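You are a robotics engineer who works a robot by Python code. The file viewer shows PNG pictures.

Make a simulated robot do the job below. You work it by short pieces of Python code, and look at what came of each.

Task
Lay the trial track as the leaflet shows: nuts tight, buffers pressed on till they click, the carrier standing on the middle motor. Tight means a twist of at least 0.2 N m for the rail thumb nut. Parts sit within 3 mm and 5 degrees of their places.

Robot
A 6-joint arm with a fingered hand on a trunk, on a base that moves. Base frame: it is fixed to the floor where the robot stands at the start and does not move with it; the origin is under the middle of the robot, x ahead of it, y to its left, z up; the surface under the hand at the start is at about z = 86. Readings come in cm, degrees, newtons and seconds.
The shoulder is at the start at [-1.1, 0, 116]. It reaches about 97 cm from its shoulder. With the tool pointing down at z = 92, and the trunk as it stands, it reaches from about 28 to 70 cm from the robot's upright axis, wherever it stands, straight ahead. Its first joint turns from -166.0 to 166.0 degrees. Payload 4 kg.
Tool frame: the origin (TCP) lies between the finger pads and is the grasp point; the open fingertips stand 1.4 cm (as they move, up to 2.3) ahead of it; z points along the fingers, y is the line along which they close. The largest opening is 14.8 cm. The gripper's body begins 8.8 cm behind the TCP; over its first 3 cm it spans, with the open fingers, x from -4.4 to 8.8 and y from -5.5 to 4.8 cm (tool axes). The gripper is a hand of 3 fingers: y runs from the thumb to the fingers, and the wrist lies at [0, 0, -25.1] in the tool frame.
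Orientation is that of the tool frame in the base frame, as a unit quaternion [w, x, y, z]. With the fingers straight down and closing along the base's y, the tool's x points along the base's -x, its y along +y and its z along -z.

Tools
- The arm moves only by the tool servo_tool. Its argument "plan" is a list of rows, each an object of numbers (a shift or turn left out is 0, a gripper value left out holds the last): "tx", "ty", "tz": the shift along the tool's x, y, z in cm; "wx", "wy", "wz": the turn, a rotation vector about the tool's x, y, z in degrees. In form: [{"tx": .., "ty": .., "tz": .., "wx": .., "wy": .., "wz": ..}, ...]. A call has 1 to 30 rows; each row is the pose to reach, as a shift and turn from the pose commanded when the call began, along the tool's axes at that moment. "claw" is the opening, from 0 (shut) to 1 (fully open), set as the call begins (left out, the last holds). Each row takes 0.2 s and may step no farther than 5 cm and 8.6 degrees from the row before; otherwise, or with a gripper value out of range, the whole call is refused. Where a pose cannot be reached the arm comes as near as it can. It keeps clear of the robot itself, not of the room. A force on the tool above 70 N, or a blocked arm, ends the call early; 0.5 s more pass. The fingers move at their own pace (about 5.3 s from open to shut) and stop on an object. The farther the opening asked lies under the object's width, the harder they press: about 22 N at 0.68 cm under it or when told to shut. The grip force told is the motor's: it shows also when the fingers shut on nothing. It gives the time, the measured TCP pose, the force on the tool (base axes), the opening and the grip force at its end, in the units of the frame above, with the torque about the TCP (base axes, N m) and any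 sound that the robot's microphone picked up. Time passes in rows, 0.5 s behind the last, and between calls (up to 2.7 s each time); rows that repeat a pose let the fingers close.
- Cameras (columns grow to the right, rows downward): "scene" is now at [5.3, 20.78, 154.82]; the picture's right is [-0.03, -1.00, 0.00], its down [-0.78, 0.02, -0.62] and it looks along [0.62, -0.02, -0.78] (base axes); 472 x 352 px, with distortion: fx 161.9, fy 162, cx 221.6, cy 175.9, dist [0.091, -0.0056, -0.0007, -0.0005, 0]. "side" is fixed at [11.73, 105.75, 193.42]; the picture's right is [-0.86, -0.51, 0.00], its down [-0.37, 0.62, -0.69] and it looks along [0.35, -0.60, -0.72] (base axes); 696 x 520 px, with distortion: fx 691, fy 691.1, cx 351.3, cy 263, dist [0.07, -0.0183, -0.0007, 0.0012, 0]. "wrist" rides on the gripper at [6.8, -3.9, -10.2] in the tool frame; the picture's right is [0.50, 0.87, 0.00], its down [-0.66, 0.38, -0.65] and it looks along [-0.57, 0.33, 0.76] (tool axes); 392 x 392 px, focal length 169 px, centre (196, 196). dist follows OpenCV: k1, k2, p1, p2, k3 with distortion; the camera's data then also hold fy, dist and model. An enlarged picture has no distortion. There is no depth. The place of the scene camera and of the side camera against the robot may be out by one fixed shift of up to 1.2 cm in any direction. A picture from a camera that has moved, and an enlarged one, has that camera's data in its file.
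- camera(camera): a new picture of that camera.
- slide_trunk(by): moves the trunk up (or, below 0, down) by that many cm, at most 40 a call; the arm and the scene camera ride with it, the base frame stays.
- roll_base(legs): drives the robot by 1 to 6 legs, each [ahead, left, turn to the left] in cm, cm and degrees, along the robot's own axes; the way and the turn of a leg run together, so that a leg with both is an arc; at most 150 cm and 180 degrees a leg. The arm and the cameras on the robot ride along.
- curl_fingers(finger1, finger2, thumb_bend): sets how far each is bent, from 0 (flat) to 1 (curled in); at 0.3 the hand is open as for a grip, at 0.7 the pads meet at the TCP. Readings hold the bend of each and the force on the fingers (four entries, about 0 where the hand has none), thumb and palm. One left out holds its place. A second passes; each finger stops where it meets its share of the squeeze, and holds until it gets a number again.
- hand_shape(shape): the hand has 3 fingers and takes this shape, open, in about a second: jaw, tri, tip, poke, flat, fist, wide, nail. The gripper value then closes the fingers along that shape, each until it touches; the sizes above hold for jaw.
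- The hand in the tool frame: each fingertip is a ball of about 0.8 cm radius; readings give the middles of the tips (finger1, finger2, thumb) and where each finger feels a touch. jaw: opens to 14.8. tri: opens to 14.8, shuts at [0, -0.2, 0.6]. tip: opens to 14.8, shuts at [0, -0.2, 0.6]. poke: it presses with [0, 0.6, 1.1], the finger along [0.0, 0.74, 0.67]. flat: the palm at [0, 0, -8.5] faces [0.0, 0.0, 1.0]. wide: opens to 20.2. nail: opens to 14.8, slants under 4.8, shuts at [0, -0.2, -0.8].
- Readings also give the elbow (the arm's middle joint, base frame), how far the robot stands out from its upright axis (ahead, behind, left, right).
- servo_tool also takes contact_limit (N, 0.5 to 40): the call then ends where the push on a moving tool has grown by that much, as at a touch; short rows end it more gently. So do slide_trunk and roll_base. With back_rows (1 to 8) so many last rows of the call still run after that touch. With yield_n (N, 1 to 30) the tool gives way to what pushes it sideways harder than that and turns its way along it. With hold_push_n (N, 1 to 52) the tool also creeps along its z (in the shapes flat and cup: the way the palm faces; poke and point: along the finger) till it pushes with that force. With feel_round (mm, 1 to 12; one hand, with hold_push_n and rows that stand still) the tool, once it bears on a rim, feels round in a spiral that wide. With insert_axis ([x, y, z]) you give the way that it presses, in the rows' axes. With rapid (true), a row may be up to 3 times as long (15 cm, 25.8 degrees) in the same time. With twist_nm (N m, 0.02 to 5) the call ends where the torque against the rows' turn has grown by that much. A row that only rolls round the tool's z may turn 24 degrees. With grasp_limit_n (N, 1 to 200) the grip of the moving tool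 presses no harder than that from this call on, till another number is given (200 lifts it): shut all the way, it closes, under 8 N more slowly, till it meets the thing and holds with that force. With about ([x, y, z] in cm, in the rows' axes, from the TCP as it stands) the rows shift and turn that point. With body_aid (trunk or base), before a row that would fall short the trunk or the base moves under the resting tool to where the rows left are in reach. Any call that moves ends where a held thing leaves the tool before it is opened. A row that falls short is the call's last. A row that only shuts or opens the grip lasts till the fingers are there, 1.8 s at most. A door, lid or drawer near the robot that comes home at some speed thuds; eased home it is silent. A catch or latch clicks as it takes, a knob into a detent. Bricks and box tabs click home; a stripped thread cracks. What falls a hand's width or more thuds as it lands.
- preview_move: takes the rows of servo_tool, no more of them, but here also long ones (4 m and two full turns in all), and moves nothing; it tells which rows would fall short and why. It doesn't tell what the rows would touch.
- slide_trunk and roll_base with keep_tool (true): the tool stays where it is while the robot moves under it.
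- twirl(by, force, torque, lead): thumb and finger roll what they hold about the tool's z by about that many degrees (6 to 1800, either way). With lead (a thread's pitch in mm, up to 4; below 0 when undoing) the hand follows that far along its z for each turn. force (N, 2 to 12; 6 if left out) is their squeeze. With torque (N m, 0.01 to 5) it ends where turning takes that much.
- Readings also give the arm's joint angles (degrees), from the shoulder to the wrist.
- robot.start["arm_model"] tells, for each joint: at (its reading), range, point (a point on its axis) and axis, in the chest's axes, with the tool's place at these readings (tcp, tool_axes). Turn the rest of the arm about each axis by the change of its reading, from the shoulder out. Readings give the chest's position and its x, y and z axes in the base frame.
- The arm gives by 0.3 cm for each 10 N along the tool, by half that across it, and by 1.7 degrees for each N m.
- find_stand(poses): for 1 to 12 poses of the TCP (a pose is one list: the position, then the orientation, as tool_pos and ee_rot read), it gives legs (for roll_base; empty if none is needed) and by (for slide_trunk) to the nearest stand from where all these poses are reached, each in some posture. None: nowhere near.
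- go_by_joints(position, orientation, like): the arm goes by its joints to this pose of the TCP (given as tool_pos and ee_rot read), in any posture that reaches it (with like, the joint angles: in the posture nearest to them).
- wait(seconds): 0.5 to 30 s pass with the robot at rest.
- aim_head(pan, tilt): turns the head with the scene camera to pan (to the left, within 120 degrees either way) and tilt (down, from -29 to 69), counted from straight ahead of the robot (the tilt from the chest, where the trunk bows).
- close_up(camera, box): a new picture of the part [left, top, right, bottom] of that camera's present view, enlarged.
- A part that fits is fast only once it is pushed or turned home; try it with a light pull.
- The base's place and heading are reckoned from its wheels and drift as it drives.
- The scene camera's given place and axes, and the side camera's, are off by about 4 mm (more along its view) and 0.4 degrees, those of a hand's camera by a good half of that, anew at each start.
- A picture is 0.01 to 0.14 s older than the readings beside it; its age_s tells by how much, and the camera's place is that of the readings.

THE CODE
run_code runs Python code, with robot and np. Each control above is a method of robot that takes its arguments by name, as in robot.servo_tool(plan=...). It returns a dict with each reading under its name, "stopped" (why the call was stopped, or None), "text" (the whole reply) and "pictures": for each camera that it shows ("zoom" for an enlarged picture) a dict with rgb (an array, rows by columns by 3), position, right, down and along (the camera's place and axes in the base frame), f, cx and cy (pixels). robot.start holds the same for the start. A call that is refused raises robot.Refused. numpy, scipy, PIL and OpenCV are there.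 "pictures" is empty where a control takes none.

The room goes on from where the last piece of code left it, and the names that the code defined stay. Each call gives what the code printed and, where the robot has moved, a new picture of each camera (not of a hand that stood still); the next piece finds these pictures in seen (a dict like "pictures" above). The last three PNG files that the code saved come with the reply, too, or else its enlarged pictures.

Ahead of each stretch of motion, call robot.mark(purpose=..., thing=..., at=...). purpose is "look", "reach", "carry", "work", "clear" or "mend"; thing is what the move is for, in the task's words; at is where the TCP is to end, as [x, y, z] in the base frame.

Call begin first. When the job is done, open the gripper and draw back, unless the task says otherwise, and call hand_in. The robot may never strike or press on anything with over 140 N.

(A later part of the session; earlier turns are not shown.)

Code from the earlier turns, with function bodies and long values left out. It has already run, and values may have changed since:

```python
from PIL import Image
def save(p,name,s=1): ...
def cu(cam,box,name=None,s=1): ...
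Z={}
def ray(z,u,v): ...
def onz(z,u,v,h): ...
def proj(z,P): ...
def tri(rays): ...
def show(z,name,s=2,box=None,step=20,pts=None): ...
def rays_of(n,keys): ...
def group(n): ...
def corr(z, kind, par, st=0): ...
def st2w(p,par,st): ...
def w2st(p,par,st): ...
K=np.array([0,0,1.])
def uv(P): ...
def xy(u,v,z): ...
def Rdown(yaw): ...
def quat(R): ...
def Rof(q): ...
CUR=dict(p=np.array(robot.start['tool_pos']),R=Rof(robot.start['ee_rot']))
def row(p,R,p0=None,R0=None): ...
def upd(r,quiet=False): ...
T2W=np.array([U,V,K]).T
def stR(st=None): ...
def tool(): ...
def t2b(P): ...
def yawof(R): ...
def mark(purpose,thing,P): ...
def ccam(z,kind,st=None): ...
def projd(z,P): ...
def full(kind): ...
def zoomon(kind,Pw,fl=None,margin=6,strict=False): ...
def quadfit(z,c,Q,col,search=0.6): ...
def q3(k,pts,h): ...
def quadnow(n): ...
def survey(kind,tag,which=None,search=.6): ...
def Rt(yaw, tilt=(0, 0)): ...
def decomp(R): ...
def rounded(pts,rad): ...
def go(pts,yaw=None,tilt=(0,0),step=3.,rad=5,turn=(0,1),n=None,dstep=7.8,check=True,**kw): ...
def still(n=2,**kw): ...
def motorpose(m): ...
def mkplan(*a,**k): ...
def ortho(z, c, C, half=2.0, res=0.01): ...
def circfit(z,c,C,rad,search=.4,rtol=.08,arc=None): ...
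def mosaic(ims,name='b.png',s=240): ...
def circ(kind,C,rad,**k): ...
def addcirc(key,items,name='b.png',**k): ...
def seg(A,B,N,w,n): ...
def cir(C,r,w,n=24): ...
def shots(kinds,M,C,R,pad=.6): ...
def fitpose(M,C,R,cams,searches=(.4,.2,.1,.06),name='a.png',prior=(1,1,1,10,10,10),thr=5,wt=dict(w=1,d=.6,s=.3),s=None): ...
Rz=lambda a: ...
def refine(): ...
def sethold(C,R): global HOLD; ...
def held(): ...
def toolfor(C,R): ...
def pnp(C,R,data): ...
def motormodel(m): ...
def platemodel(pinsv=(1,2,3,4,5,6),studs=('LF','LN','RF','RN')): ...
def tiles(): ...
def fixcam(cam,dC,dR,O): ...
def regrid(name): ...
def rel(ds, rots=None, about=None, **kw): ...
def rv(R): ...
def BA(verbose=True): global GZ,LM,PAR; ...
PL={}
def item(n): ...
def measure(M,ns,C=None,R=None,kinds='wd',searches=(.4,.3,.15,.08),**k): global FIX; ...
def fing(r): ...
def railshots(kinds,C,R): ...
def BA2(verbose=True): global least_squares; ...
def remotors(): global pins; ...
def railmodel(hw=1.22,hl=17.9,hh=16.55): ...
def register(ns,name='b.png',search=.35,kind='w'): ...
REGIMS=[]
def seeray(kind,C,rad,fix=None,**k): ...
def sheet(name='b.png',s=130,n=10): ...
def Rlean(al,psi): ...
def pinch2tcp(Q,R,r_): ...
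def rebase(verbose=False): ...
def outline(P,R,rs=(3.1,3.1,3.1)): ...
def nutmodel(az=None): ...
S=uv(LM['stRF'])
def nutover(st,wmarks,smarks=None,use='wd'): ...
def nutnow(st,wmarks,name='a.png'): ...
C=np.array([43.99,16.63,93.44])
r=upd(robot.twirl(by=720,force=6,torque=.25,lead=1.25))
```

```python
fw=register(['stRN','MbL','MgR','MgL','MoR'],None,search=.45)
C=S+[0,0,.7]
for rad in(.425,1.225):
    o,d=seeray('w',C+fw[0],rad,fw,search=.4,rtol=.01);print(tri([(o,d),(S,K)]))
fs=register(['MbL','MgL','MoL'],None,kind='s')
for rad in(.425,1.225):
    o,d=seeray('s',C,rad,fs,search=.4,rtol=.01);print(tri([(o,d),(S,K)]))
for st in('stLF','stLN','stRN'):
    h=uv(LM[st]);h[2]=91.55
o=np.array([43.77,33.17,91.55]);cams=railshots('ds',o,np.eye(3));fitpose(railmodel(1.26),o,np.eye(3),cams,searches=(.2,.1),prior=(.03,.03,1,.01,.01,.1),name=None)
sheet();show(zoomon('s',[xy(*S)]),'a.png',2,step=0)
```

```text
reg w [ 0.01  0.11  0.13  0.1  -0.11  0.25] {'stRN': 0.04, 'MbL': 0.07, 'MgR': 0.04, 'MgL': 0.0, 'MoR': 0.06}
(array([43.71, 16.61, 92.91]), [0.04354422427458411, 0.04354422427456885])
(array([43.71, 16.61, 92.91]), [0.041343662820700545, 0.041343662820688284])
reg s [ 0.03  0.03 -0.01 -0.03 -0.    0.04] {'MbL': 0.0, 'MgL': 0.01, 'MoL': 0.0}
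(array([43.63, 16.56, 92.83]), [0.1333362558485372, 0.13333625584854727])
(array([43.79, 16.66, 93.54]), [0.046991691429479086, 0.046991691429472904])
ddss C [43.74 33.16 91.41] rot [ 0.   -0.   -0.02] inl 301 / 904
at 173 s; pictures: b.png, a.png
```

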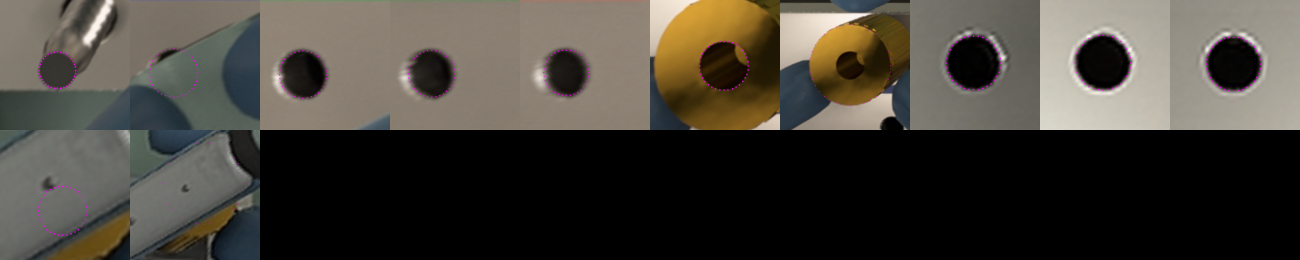

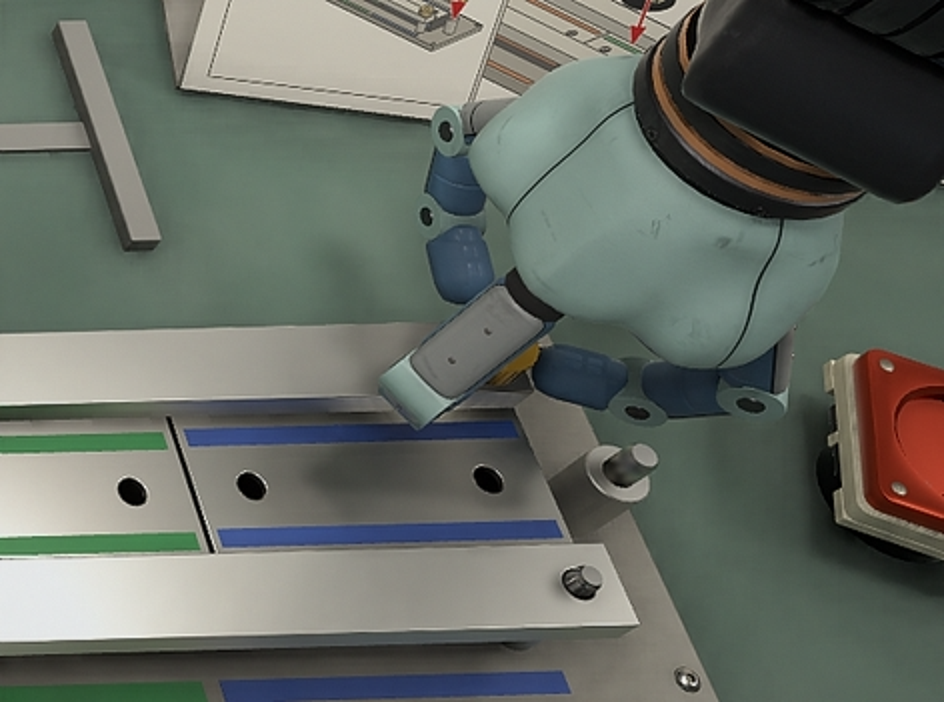

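```python
z=cu('wrist',[110,130,190,210]);show(z,'a.png',2,step=20);Z['t']=z
def inplane(z,px,ang,off=.75):
    c=ccam(z,'w');P0,R0=tool();o,d=ray(c,*px);o=R0.T@(T2W.T@o-P0);d=R0.T@T2W.T@d;e=np.array([np.cos(np.radians(ang)),np.sin(np.radians(ang)),0]);n=np.cross(e,K);n*=np.sign(n@o)
    q=o+d*(off-n@o)/(n@d);return round(q@e,2),round(q[2],2)
z=full('w');print(inplane(z,(141,163),-90,.7),inplane(z,(253,163),30,.7),inplane(z,(83,178),-90,.85))
print(uv(LM['poR']),uv(LM['poL']),[ (n,np.linalg.norm((LM['st'+n]-LM['po'+n[0]])[:2]).round(2)) for n in('LF','LN','RF','RN')])
```

```text
(np.float64(4.34), np.float64(-1.5)) (np.float64(4.04), np.float64(-1.25)) (np.float64(6.07), np.float64(-4.44))
[39.9  13.01 92.14] [39.95 53.31 92.14] [('LF', np.float64(5.26)), ('LN', np.float64(5.26)), ('RF', np.float64(5.28)), ('RN', np.float64(5.25))]
at 173 s; pictures: a.png
```

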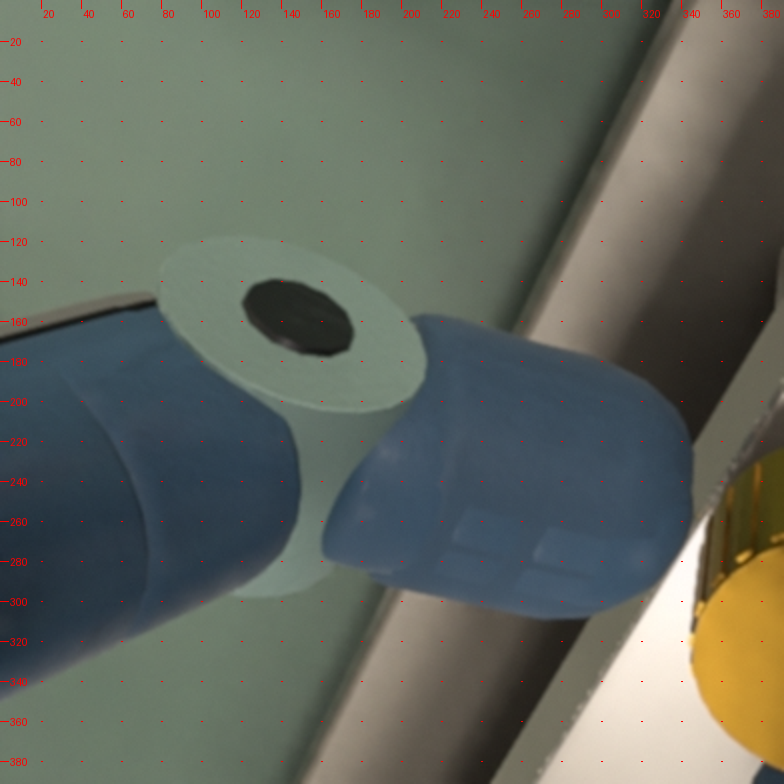

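```python
def tw(**k):
    r=upd(robot.twirl(**k));print({a:b for a,b in r.items() if a not in robot.start});print(r['joint angles']);return r
r=tw(by=1260,force=10,torque=.28,lead=1.0)
Q=nutnow('stRF',['stRN','MbR'])
```

```text
t 249.9 uv [43.6  16.22 91.64] yaw -54.43 tilt [-0.01  0.62] F [-0.1, -0.4, 0.1] T [-0.01, -0.01, -0.02] w 2.79 g 0.0 stop the twist at the wrist rose to the torque asked for
{'mean force': [0.1, -0.04, 0.43], 'fingers rolled': 756.0, 'strokes': 11}
[34.1, 26.1, 0.0, 125.0, 7.7, 25.5, 13.6]
reg w [ 0.03 -0.1   0.05  0.03  0.03  0.07] {'stRN': 0.01, 'MbR': 0.51}
nut by hold [43.7  16.46 92.65] off [-0.04 -0.17] top if on axis 92.85 miss 0.03
at 250 s; pictures: scene, wrist, side, a.png
```

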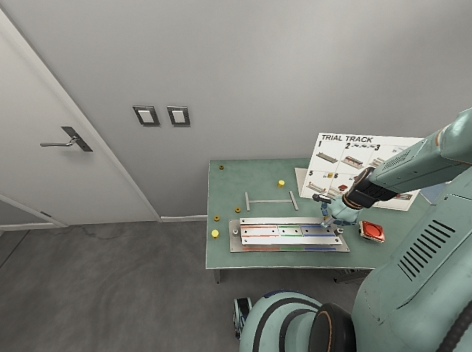

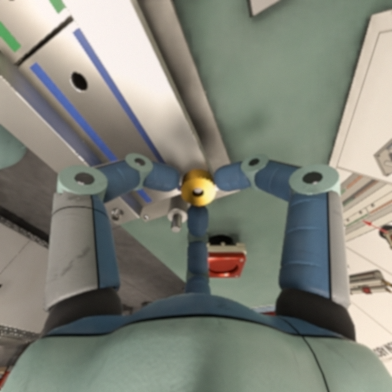

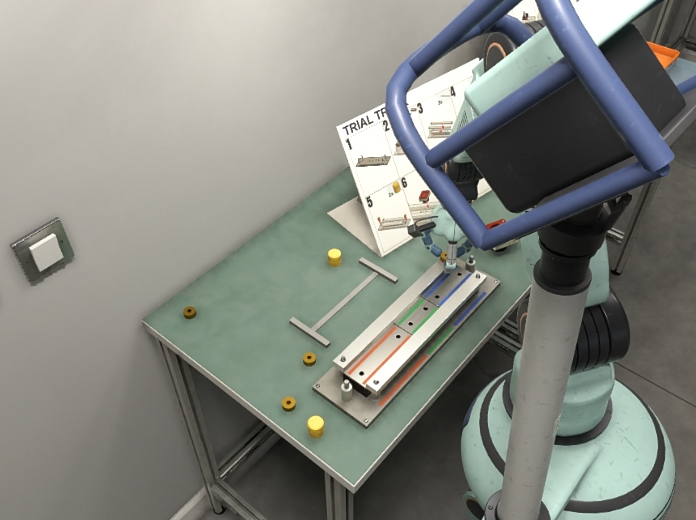

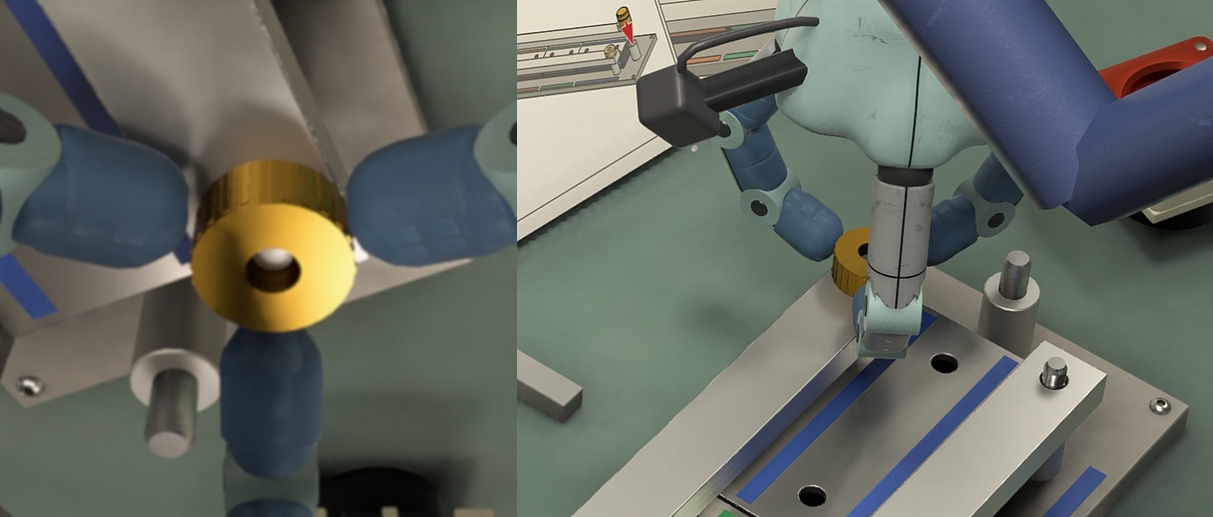

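```python
z=zoomon('w',[xy(*S)]);show(z,'a.png',2,step=0);c=ccam(z,'w')
C=S+[0,0,.35];A,_,Oa=circfit(z,c,C,.425,search=.4,rtol=.01);B,_,Ob=circfit(z,c,S,.28,search=.4,rtol=.01);A2,_,Oc=circfit(z,c,C,1.225,search=.4,rtol=.03);REGIMS+= [Oa,Ob,Oc]
E=T2W.T@c['position'];Q,e=tri([(E,(A-E)/np.linalg.norm(A-E)),(B,K)]);print(A,A2,B,Q,e)
# rail top at a free stud, side camera
for st in('stRN','stLN','stLF'):
    s_=uv(LM[st]);o,d=seeray('d',s_-[0,0,.85],.475,search=.25,rtol=.01,arc=(20,230));print(st,tri([(o,d),(s_,K)]))
o,d=seeray('d',C,1.225,search=.3,rtol=.01,arc=(-50,110));print('side nut',tri([(o,d),(S,K)]))
sheet();show(zoomon('s',[xy(*S)]),'c.png',2,step=0)
```

```text
[43.73 16.38 92.71] [43.73 16.37 92.71] [43.8  16.26 92.36] [43.75 16.28 92.6 ] [0.05406085617832274, 0.05406085617832839]
stRN (array([36.03, 16.59, 91.5 ]), [0.015710274619794563, 0.01571027461979463])
stLN (array([36.1 , 49.71, 91.44]), [0.016202237278611756, 0.01620223727860301])
stLF (array([43.79, 49.71, 91.38]), [0.0039500361266643046, 0.003950036126666371])
side nut (array([43.74, 16.63, 92.77]), [0.004730809074118562, 0.004730809074127082])
at 250 s; pictures: a.png, b.png, c.png
```

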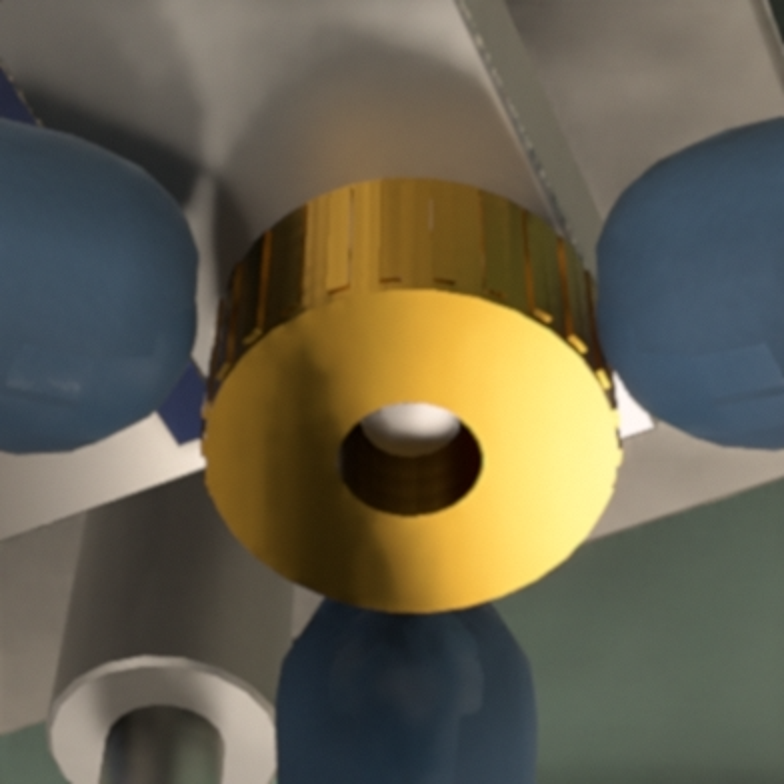

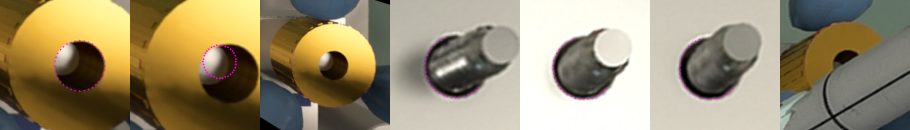

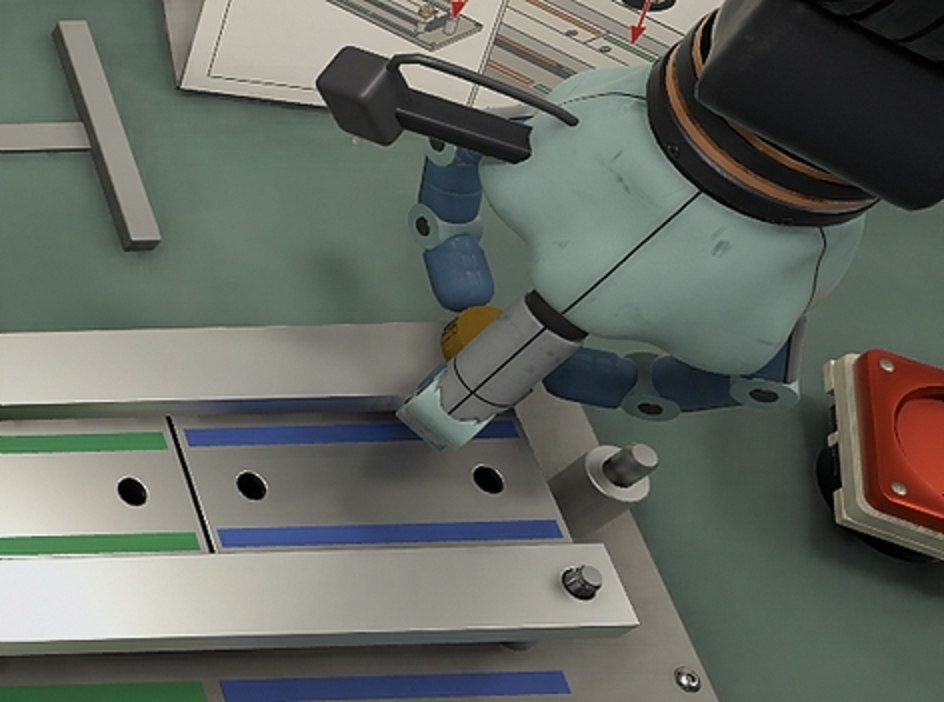

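```python
def roll(angs,dz=None,**kw): return upd(robot.servo_tool(plan=[dict(wz=float(a),tz=float(0 if dz is None else dz[i])) for i,a in enumerate(angs)],**kw))
r=rel([[.05*a,.1*a,-.05*a] for a in np.arange(1,7)/6],[[0,0,50*a] for a in np.arange(1,7)/6])
r=still(1,claw=0,grasp_limit_n=20);fing(r)
z0=zoomon('w',[xy(*S)])
r=roll(np.arange(2,42,2.),twist_nm=.26);fing(r)
z1=zoomon('w',[xy(*S)]);Image.fromarray(np.hstack([z0['rgb'],z1['rgb']]).astype(np.uint8)).resize((1254,627)).save('a.png')
```

```text
t 251.6 uv [43.65 16.49 91.68] yaw -4.32 tilt [-0.42  0.39] F [0.6, 0.1, 0.1] T [0.0, -0.01, -0.03] w 2.87 g 0.0 stop None
t 252.9 uv [43.67 16.49 91.63] yaw -4.48 tilt [-0.59  0.38] F [1.0, 0.2, -0.4] T [-0.02, 0.01, 0.01] w 1.98 g 14.0 stop None
[11.4, 10.3, 0.1, 0.0, 9.3, 0.1] [[1.46, 0.84, -0.76], [-1.5, 0.74, -0.87], [-0.04, -1.68, -0.87]] [[1.08, 0.43, -0.63], [-0.99, 0.66, -0.68], [0.25, -1.09, -0.68]] [0.71, 0.71, 0.58]
t 255.9 uv [43.7  16.34 91.6 ] yaw -19.37 tilt [-0.52  0.61] F [-0.2, -0.2, 0.6] T [0.04, 0.0, 0.24] w 1.87 g 20.3 stop stopped in row 9: the torque grew by the amount asked; the commanded pose is now the measured one
[19.1, 13.3, 0.0, 0.1, 19.0, 0.0] [[1.69, 0.71, -0.79], [-1.35, 0.85, -0.88], [-0.04, -1.68, -0.87]] [[1.18, 0.67, -0.45], [-0.62, 0.8, -0.48], [0.15, -1.19, -0.47]] [0.7, 0.72, 0.58]
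at 256 s; pictures: scene, wrist, side, a.png
```

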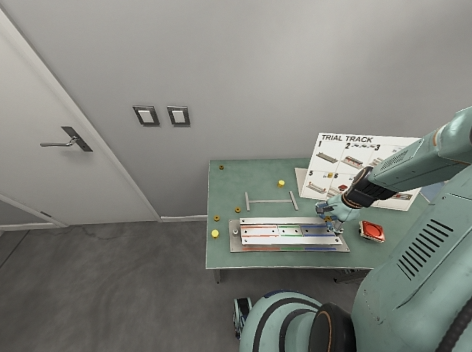

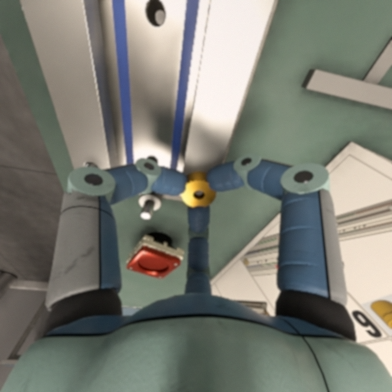

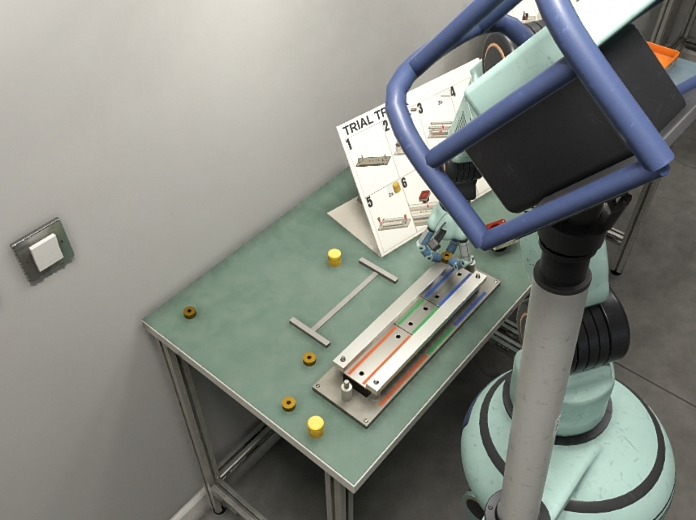

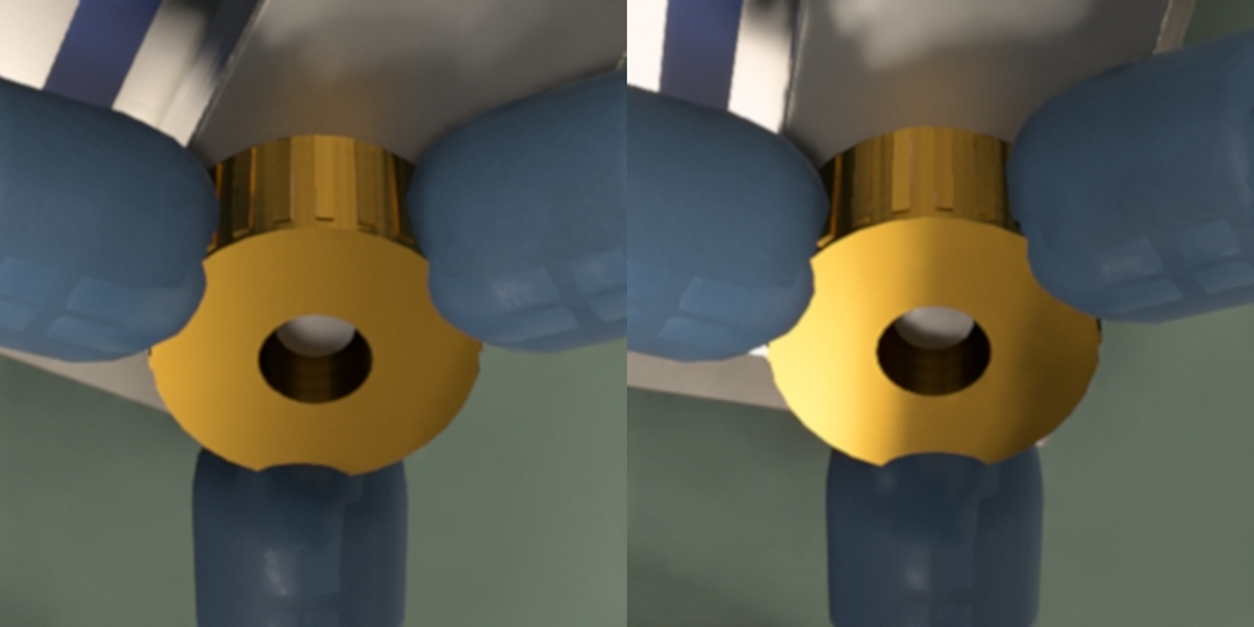

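```python
P0=tool()[0];mark('clear','rail thumb nut',P0+[0,0,4])
r=still(1,claw=.27);fing(r);assert max(r['finger forces'])<1.5
N=uv(LM['nA']);mark('reach','rail thumb nut',N-[0,0,1.1])
r=go([P0+[0,0,5],[52,31,97],[N[0]-1,N[1]-1,94],[N[0],N[1],89.2]],yaw=10,rad=4,step=3.2,turn=(.1,.9))
refine();Ns,_,Oi=circ('w',N,.425,rtol=.02);print(Ns,N);mosaic([Oi])
```

```text
t 257.1 uv [43.69 16.34 91.6 ] yaw -19.78 tilt [-0.69  0.47] F [-0.4, -0.1, 0.0] T [0.04, 0.0, 0.0] w 4.0 g 0.2 stop None
[0.1, 0.0, 0.0, 0.0, 0.0, 0.0] [[2.49, 1.38, -0.82], [-2.41, 1.36, -0.8], [0.01, -2.83, -0.79]] None [0.63, 0.63, 0.52]
t 262.0 uv [77.52 57.95 89.41] yaw 10.13 tilt [-0.07 -0.09] F [0.4, -0.5, -0.6] T [-0.03, 0.02, 0.04] w 4.05 g 0.1 stop None
[77.63 57.94 87.14] [77.64 57.9  87.14]
at 262 s; pictures: scene, wrist, side, b.png
```

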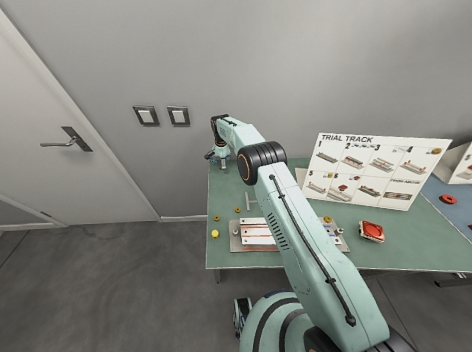

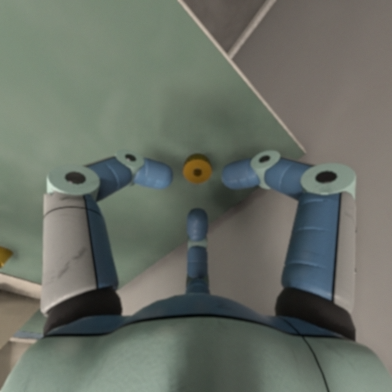

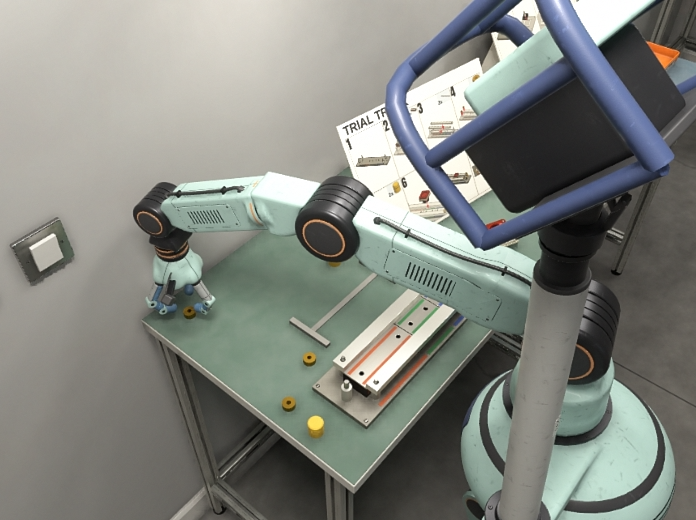

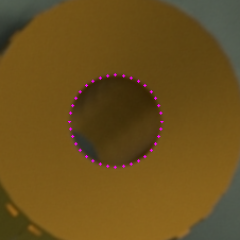

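```python
def picknut(N):
    refine();Ns=circ('w',N,.425,rtol=.02)[0];P0,R0=tool();d=Ns-P0-R0@[.04,.06,0];h=P0[2]-85.95
    zs=list(np.arange(.5,h-.6,.5))+list(h+np.array([-.5,-.25,0,.2,.4,.6]))
    r=rel([[d[0],d[1],-z] for z in zs],contact_limit=2.5);assert tool()[0][2]<86.35
    r=still(1,claw=0,grasp_limit_n=7);fing(r);assert 1.8<r['width']<2.4
    refine();Ns=circ('w',N,.425,rtol=.02)[0];sethold(Ns,np.eye(3))
picknut(N)
S=uv(LM['stLF']);P0,R0=tool();P=S+[0,0,.6]
mark('carry','rail thumb nut',S-[0,0,.3])
r=go([P0+[-.3,0,3],P0+[-5,-1,9.5],P+[1,.3,3],P],yaw=170,rad=5,step=2.8,turn=(.12,.93));fing(r);print(r['joint angles'])
show(full('w'),'a.png',2,step=0)
```

```text
t 264.4 uv [77.56 57.74 85.93] yaw 10.13 tilt [0. 0.] F [0.4, -0.2, 0.6] T [0.02, -0.01, 0.03] w 4.06 g 0.0 stop stopped in row 9: the force on the tool changed by as much as was asked; the commanded pose now lies on the row's line, as far along as the tool got
t 266.0 uv [77.57 57.74 85.9 ] yaw 10.13 tilt [0. 0.] F [0.2, -1.2, 0.1] T [0.01, -0.05, -0.01] w 2.09 g 6.7 stop None
[5.4, 5.0, 0.1, 0.1, 4.5, 0.0] [[1.5, 0.83, -0.92], [-1.5, 0.81, -0.81], [0.02, -1.95, -0.98]] [[1.01, 0.61, -0.89], [-0.91, 0.63, -0.85], [0.09, -1.3, -0.94]] [0.71, 0.71, 0.57]
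in hand [ 0.21  0.05 -1.24]
t 272.5 uv [43.74 49.84 92.86] yaw 170.17 tilt [0.08 0.08] F [0.2, 1.0, 0.0] T [-0.01, 0.0, -0.02] w 2.11 g 6.9 stop None
[5.2, 4.9, 0.0, 0.1, 4.3, 0.0] [[1.5, 0.83, -0.92], [-1.5, 0.81, -0.81], [0.02, -1.95, -0.98]] [[0.98, 0.65, -0.9], [-0.9, 0.6, -0.9], [0.14, -1.35, -0.88]] [0.71, 0.71, 0.57]
[-19.1, 19.7, 0.0, 133.7, -4.5, 21.8, -146.9]
at 272 s; pictures: scene, wrist, side, a.png
```

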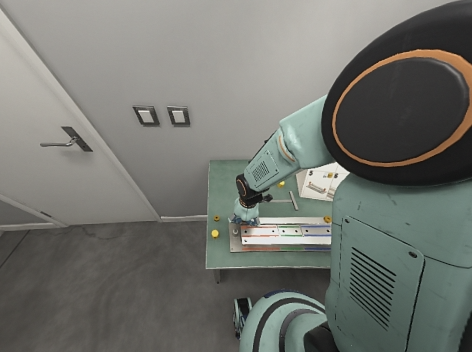

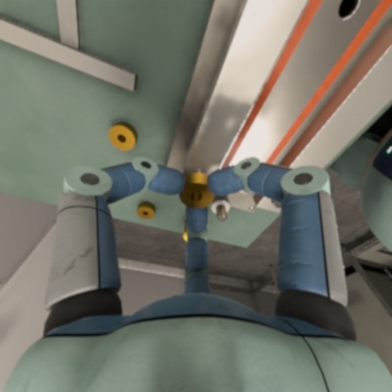

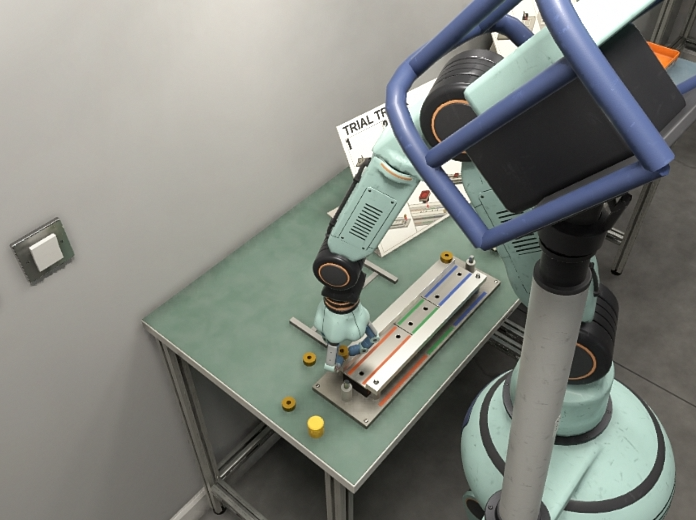

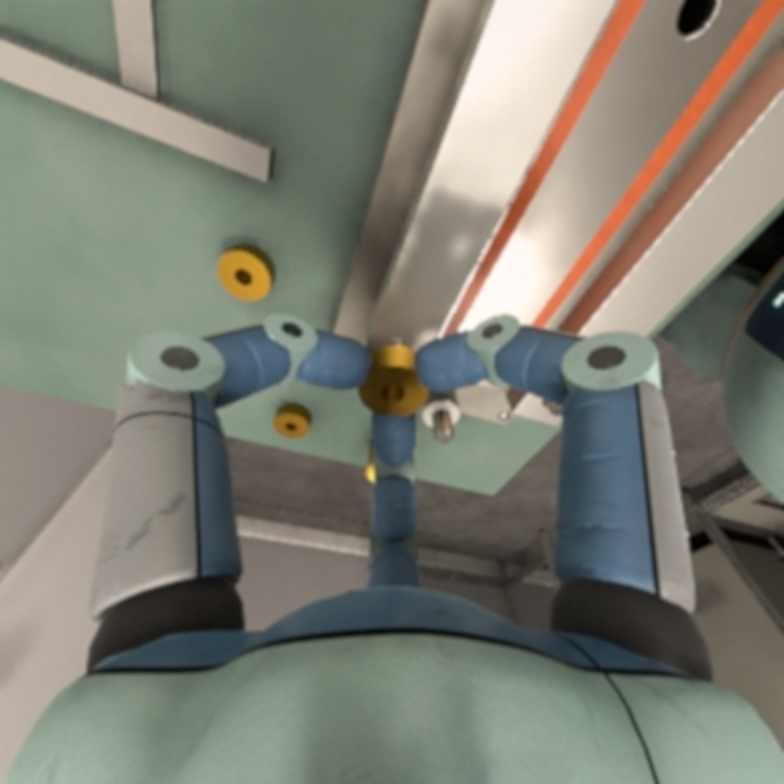

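```python
def item(n):
    if n in PL: return PL[n]
    return uv(LM[n]),(dict(n=.425,s=.28,p=.28,r=.48,u=1.15)[n[0]] if not n.startswith('po') else .37),None
def nutover(st,wmarks,smarks=None):
    refine();C,R=held();fw=register(wmarks,None,search=.4)
    rs={'w':seeray('w',C,.425,fw,search=.3,rtol=.02)}
    dC,Rp,O=fw;Ch=Rp.T@(C-O-dC)+O;o,d=rs['w'];Ch=o+d*((Ch-o)@d)
    rs['d']=seeray('d',Ch,.425,search=.35,rtol=.01);rs['D']=seeray('d',Ch,1.225,search=.35,rtol=.01)
    if smarks: rs['s']=seeray('s',Ch,.425,register(smarks,None,kind='s'),search=.35,rtol=.01)
    print('by hold',Ch);out={'h':Ch}
    for k in rs:
        if k!='w': out[k],e=tri([rs['w'],rs[k]]);print('w'+k,out[k],round(e[0],3))
    print('stud',uv(LM[st]));sheet();return out
o=nutover('stLF',['nC','nD','poL','MoR'],['nC','nD','MoR'])
```

```text
reg w [ 0.01  0.04 -0.05 -0.06 -0.08 -0.04] {'nC': 0.01, 'nD': 0.01, 'poL': 0.01, 'MoR': 0.01}
reg s [ 0.03  0.01 -0.01 -0.04 -0.07 -0.01] {'nC': 0.35, 'nD': 0.01, 'MoR': 0.01}
by hold [43.94 49.76 94.19]
wd [43.9  49.8  94.12] 0.023
wD [43.89 49.78 94.13] 0.036
ws [43.86 49.5  94.34] 0.174
stud [43.78 49.71 92.36]
at 272 s; pictures: b.png
```

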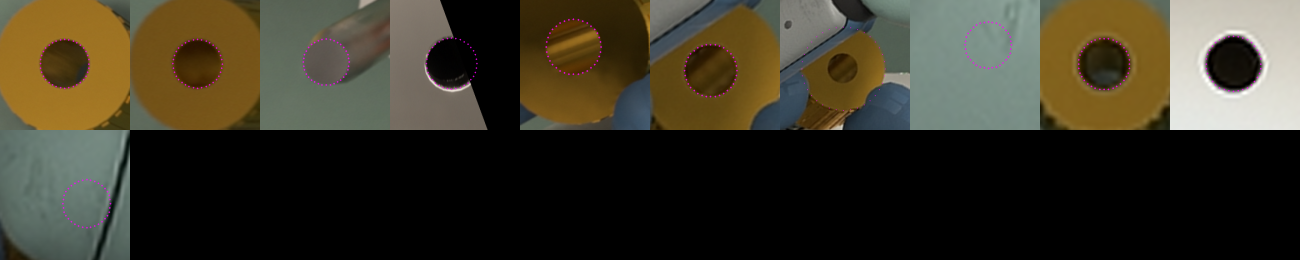

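```python
def lowernut(C):
    d=S-C;h=C[2]-1.17-S[2]
    r=rel([[d[0],d[1],-.08]]+[[d[0],d[1],-z] for z in np.arange(.22,h+.75,.15)],contact_limit=3);fing(r)
lowernut(o['d'])
o=nutover('stLF',['nC','nD','poL'])
```

```text
t 275.0 uv [43.66 49.71 92.03] yaw 170.17 tilt [ 0.16 -0.  ] F [-0.7, 0.8, 1.7] T [-0.02, -0.02, -0.02] w 2.15 g 6.1 stop stopped in row 9: the force on the tool changed by as much as was asked; the commanded pose now lies on the row's line, as far along as the tool got
[4.7, 5.0, 0.1, 0.0, 3.4, 0.0] [[1.5, 0.83, -0.92], [-1.5, 0.81, -0.81], [0.02, -1.95, -0.98]] [[0.98, 0.5, -0.93], [-0.91, 0.59, -0.91], [0.08, -1.28, -0.83]] [0.71, 0.71, 0.57]
reg w [-0.02 -0.06  0.02 -0.03 -0.05  0.02] {'nC': 0.0, 'nD': 0.0, 'poL': 0.0}
by hold [43.8  49.7  93.29]
wd [43.77 49.73 93.25] 0.016
wD [43.76 49.72 93.25] 0.027
stud [43.78 49.71 92.36]
at 275 s; pictures: scene, wrist, side, b.png
```

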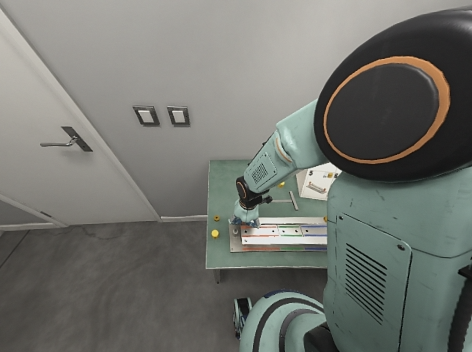

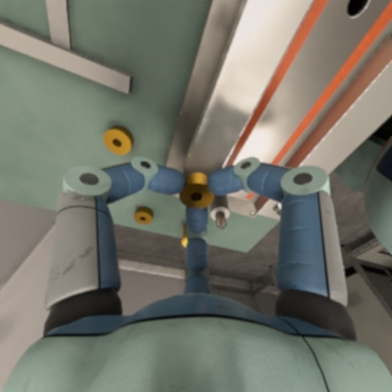

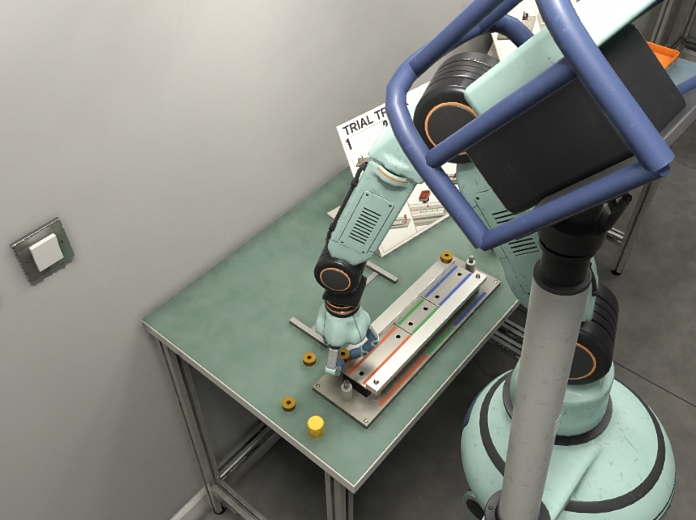

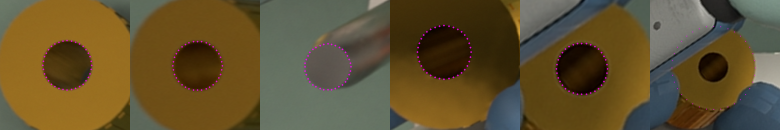

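```python
def ramp(A,mx=23.):
    n=int(np.ceil(abs(A)/mx))+1;v=np.ones(n);v[0]=v[-1]=.5;return np.cumsum(v)/v.sum()*A
def nutz(st):
    S=uv(LM[st]);refine();P0,R0=tool();C=P0+R0@[0,0,-1.2];A,_,Oi=circ('w',C,.425,search=.4,rtol=.02);REGIMS.append(Oi)
    E=R0.T@(T2W.T@ccam(full('w'),'w')['position']-P0);A=R0.T@(A-P0);cen=np.mean(CUR['r']['fingertips'],0)*[1,1,0]+[.07,.12,0]
    Q,e=tri([(E,(A-E)/np.linalg.norm(A-E)),(cen,K)])
    o,d=seeray('d',[S[0],S[1],P0[2]+1.2],.425,search=.35,rtol=.01);Qd,ed=tri([(o,d),(S,K)])
    print('   nut top above TCP %.2f (miss %.2f); side: top %.2f (miss %.2f); j6 %.0f'%(-Q[2],2*e[0],Qd[2],2*ed[0],CUR['r']['joint angles'][6]));return -Q[2]
nutz('stLF')
mark('work','rail thumb nut',tool()[0]-[0,0,.5])
r=roll(ramp(163-CUR['r']['joint angles'][6]),hold_push_n=2,twist_nm=.12);fing(r);nutz('stLF');sheet()
```

```text
nut top above TCP 1.22 (miss 0.15); side: top 93.20 (miss 0.02); j6 -146
t 278.4 uv [43.65 49.58 91.95] yaw -139.53 tilt [0.29 0.14] F [0.3, -1.1, 0.6] T [-0.02, 0.0, 0.05] w 2.08 g 7.1 stop None
[5.4, 4.9, 0.0, 0.0, 4.4, 0.0] [[1.5, 0.83, -0.92], [-1.5, 0.81, -0.81], [0.02, -1.95, -0.98]] [[1.07, 0.64, -0.85], [-0.94, 0.51, -0.87], [0.08, -1.26, -0.84]] [0.71, 0.71, 0.57]
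   nut top above TCP 1.26 (miss 0.30); side: top 93.10 (miss 0.00); j6 162
at 278 s; pictures: scene, wrist, side, b.png
```

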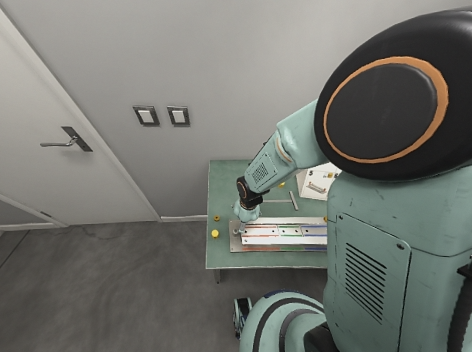

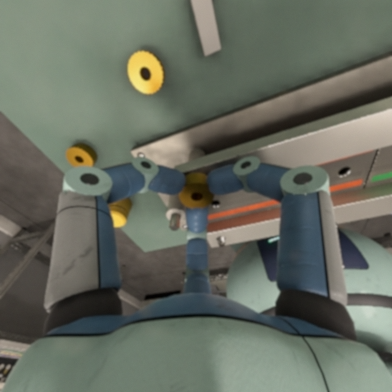

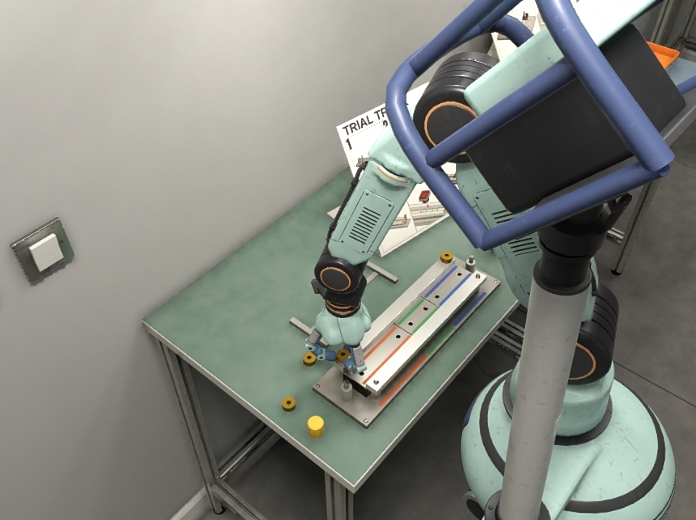

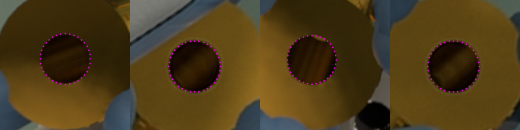

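```python
def j6(): return CUR['r']['joint angles'][6]
def regrip(dz=.09,to=-163,force=7):
    r=upd(robot.servo_tool(plan=[dict(tx=0.)],claw=.2),True);assert max(r['finger forces'])<2,r['finger forces']
    a=ramp(to-j6());r=upd(robot.servo_tool(plan=[dict(wz=float(x)) for x in a]+[dict(wz=float(a[-1]),tz=dz)]),True);assert r['stopped'] is None,r['stopped']
    r=still(1,claw=0,grasp_limit_n=force);assert 1.75<r['width']<2.4
    return r
def strokes(st,n):
    for i in range(n):
        regrip()
        r=roll(ramp(163-j6()),twist_nm=.1);fing(r);nutz(st)
        if r['stopped'] or abs(r['wrist_torque'][2])>.12 or np.linalg.norm(r['wrist_force'])>9: break
    sheet();return r
r=strokes('stLF',4)
```

```text
t 284.1 uv [43.58 49.72 91.73] yaw -174.49 tilt [-0.18  0.14] F [-0.8, 0.6, 0.8] T [-0.02, 0.02, -0.06] w 2.1 g 7.2 stop None
t 288.3 uv [43.68 49.76 91.84] yaw -140.20 tilt [0.04 0.11] F [-0.5, 0.6, 0.2] T [-0.04, -0.03, 0.04] w 2.03 g 7.5 stop None
[5.0, 3.9, 0.0, 0.1, 4.5, 0.0] [[1.51, 0.76, -0.81], [-1.51, 0.78, -0.89], [-0.03, -1.78, -0.99]] [[1.0, 0.52, -0.83], [-0.93, 0.66, -0.88], [0.12, -1.17, -0.88]] [0.71, 0.71, 0.58]
   nut top above TCP 1.12 (miss 0.19); side: top 92.98 (miss 0.01); j6 163
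t 294.6 uv [43.71 49.79 91.68] yaw -174.17 tilt [0.12 0.34] F [-2.1, 0.3, -1.7] T [0.0, 0.0, -0.01] w 2.16 g 7.0 stop None
t 298.2 uv [43.53 49.49 91.52] yaw -140.10 tilt [0.19 0.18] F [-1.1, 1.0, 0.0] T [-0.01, -0.04, 0.02] w 2.09 g 6.6 stop None
[4.0, 4.5, 0.0, 0.0, 4.5, 0.1] [[1.44, 0.74, -0.91], [-1.5, 0.78, -0.85], [-0.01, -1.78, -0.86]] [[1.03, 0.42, -0.83], [-1.04, 0.51, -0.87], [0.09, -1.14, -0.86]] [0.71, 0.71, 0.57]
   nut top above TCP 1.41 (miss 0.41); side: top 92.88 (miss 0.01); j6 163
t 304.1 uv [43.72 49.65 91.61] yaw -174.41 tilt [0.07 0.09] F [0.4, 0.0, 0.5] T [0.0, -0.01, -0.02] w 2.15 g 5.3 stop None
t 307.9 uv [43.72 49.6  91.61] yaw -139.78 tilt [0. 0.] F [-0.3, -1.8, -0.4] T [-0.01, -0.01, 0.04] w 2.03 g 5.3 stop None
[3.3, 5.1, 0.0, 0.0, 5.6, 0.1] [[1.54, 1.0, -0.9], [-1.49, 0.84, -0.93], [-0.01, -1.78, -0.85]] [[1.12, 0.5, -0.65], [-1.04, 0.59, -0.64], [0.0, -1.39, -0.66]] [0.71, 0.71, 0.58]
   nut top above TCP 1.07 (miss 0.37); side: top 92.77 (miss 0.01); j6 163
t 313.9 uv [43.76 49.72 91.6 ] yaw -173.92 tilt [0.07 0.09] F [-1.4, 0.2, 1.6] T [-0.01, 0.03, -0.03] w 2.13 g 6.8 stop None
t 317.4 uv [43.74 49.47 91.54] yaw -76.41 tilt [-0.02  0.11] F [0.1, -1.8, 0.9] T [0.03, 0.0, 0.1] w 2.02 g 7.0 stop stopped in row 14: the torque grew by the amount asked; the commanded pose is now the measured one
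[4.1, 7.1, 0.0, 0.1, 6.0, 0.0] [[1.29, 0.99, -0.89], [-1.41, 0.93, -0.91], [0.05, -1.8, -0.91]] [[0.87, 0.61, -0.78], [-1.13, 0.48, -0.65], [0.09, -1.17, -0.8]] [0.71, 0.71, 0.58]
   nut top above TCP 1.03 (miss 0.30); side: top 92.69 (miss 0.01); j6 99
at 317 s; pictures: scene, wrist, side, b.png
```

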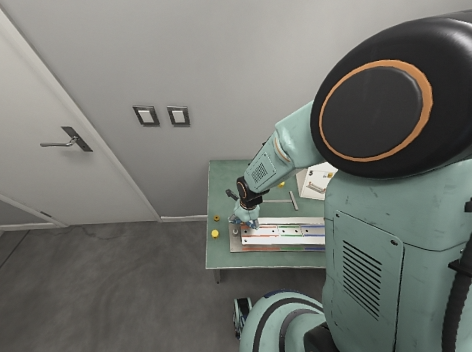

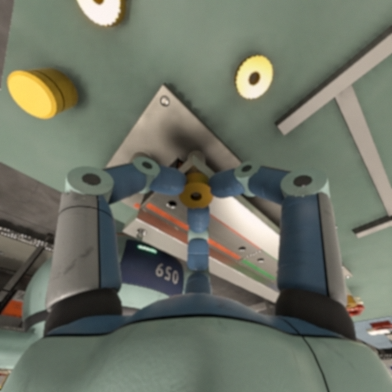

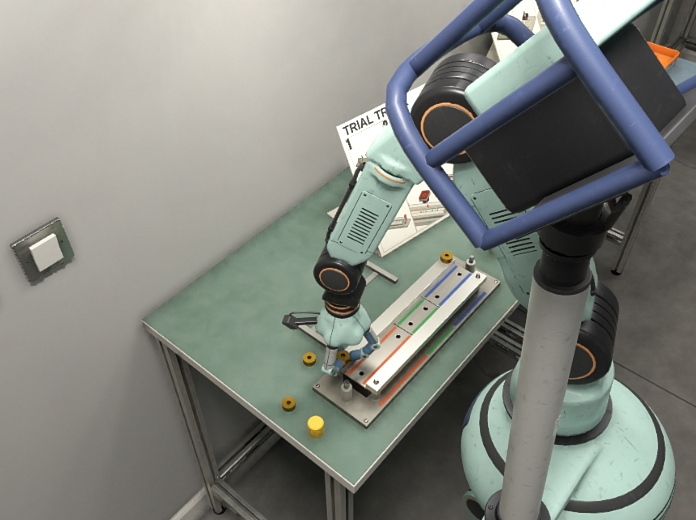

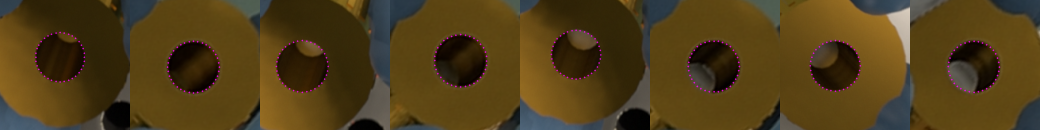

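```python
def tighten(st,goal=.30):
    r=still(3,claw=0,grasp_limit_n=20);T=r['wrist_torque'][2]
    r=roll(np.arange(3,min(90,166-j6()),3.),twist_nm=round(max(.05,goal-T),2));fing(r);nutz(st);sheet();print(r['text'].splitlines()[-2:]);return r
r=tighten('stLF')
s_=uv(LM['stRF']);o,d=seeray('d',s_+[0,0,.35],.425,search=.3,rtol=.01);print(tri([(o,d),(s_,K)]))
def closeups(sts,name='a.png',kind='d',half=2.2):
    out=[]
    for st in sts:
        P=LM[st] if isinstance(st,str) else xy(*st);z=zoomon(kind,[P]);c=ccam(z,kind);p=proj(c,P);h=half*c['f']/((P-c['position'])@c['along'])
        out.append(np.array(Image.fromarray(np.asarray(z['rgb']).astype(np.uint8)).transform((400,400),Image.EXTENT,(p[0]-h,p[1]-h,p[0]+h,p[1]+h),Image.BICUBIC)))
    Image.fromarray(np.hstack(out)).save(name)
closeups(['stLF','stRF','stLN','stRN'])
```

```text
t 318.0 uv [43.74 49.45 91.52] yaw -76.41 tilt [-0.02  0.11] F [1.7, -3.4, -0.1] T [0.02, 0.01, 0.1] w 2.0 g 19.8 stop None
t 321.5 uv [43.63 49.46 91.41] yaw -95.83 tilt [-0.36  0.56] F [0.4, -1.8, -0.3] T [0.09, -0.04, 0.24] w 1.9 g 20.2 stop stopped in row 8: the torque grew by the amount asked; the commanded pose is now the measured one
[15.3, 15.9, 0.0, 0.0, 21.2, 0.0] [[1.54, 0.75, -0.92], [-1.31, 0.93, -0.93], [0.02, -1.9, -0.8]] [[1.06, 0.36, -0.62], [-0.94, 0.6, -0.58], [0.18, -1.45, -0.42]] [0.71, 0.72, 0.57]
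   nut top above TCP 1.12 (miss 0.51); side: top 92.69 (miss 0.01); j6 117
['head pan, tilt: [-1.5, 51.5]', 'stopped in row 8: the torque grew by the amount asked; the commanded pose is now the measured one']
(array([43.73, 16.62, 92.77]), [0.022461162241797374, 0.02246116224180405])
at 322 s; pictures: scene, wrist, side, b.png, a.png
```

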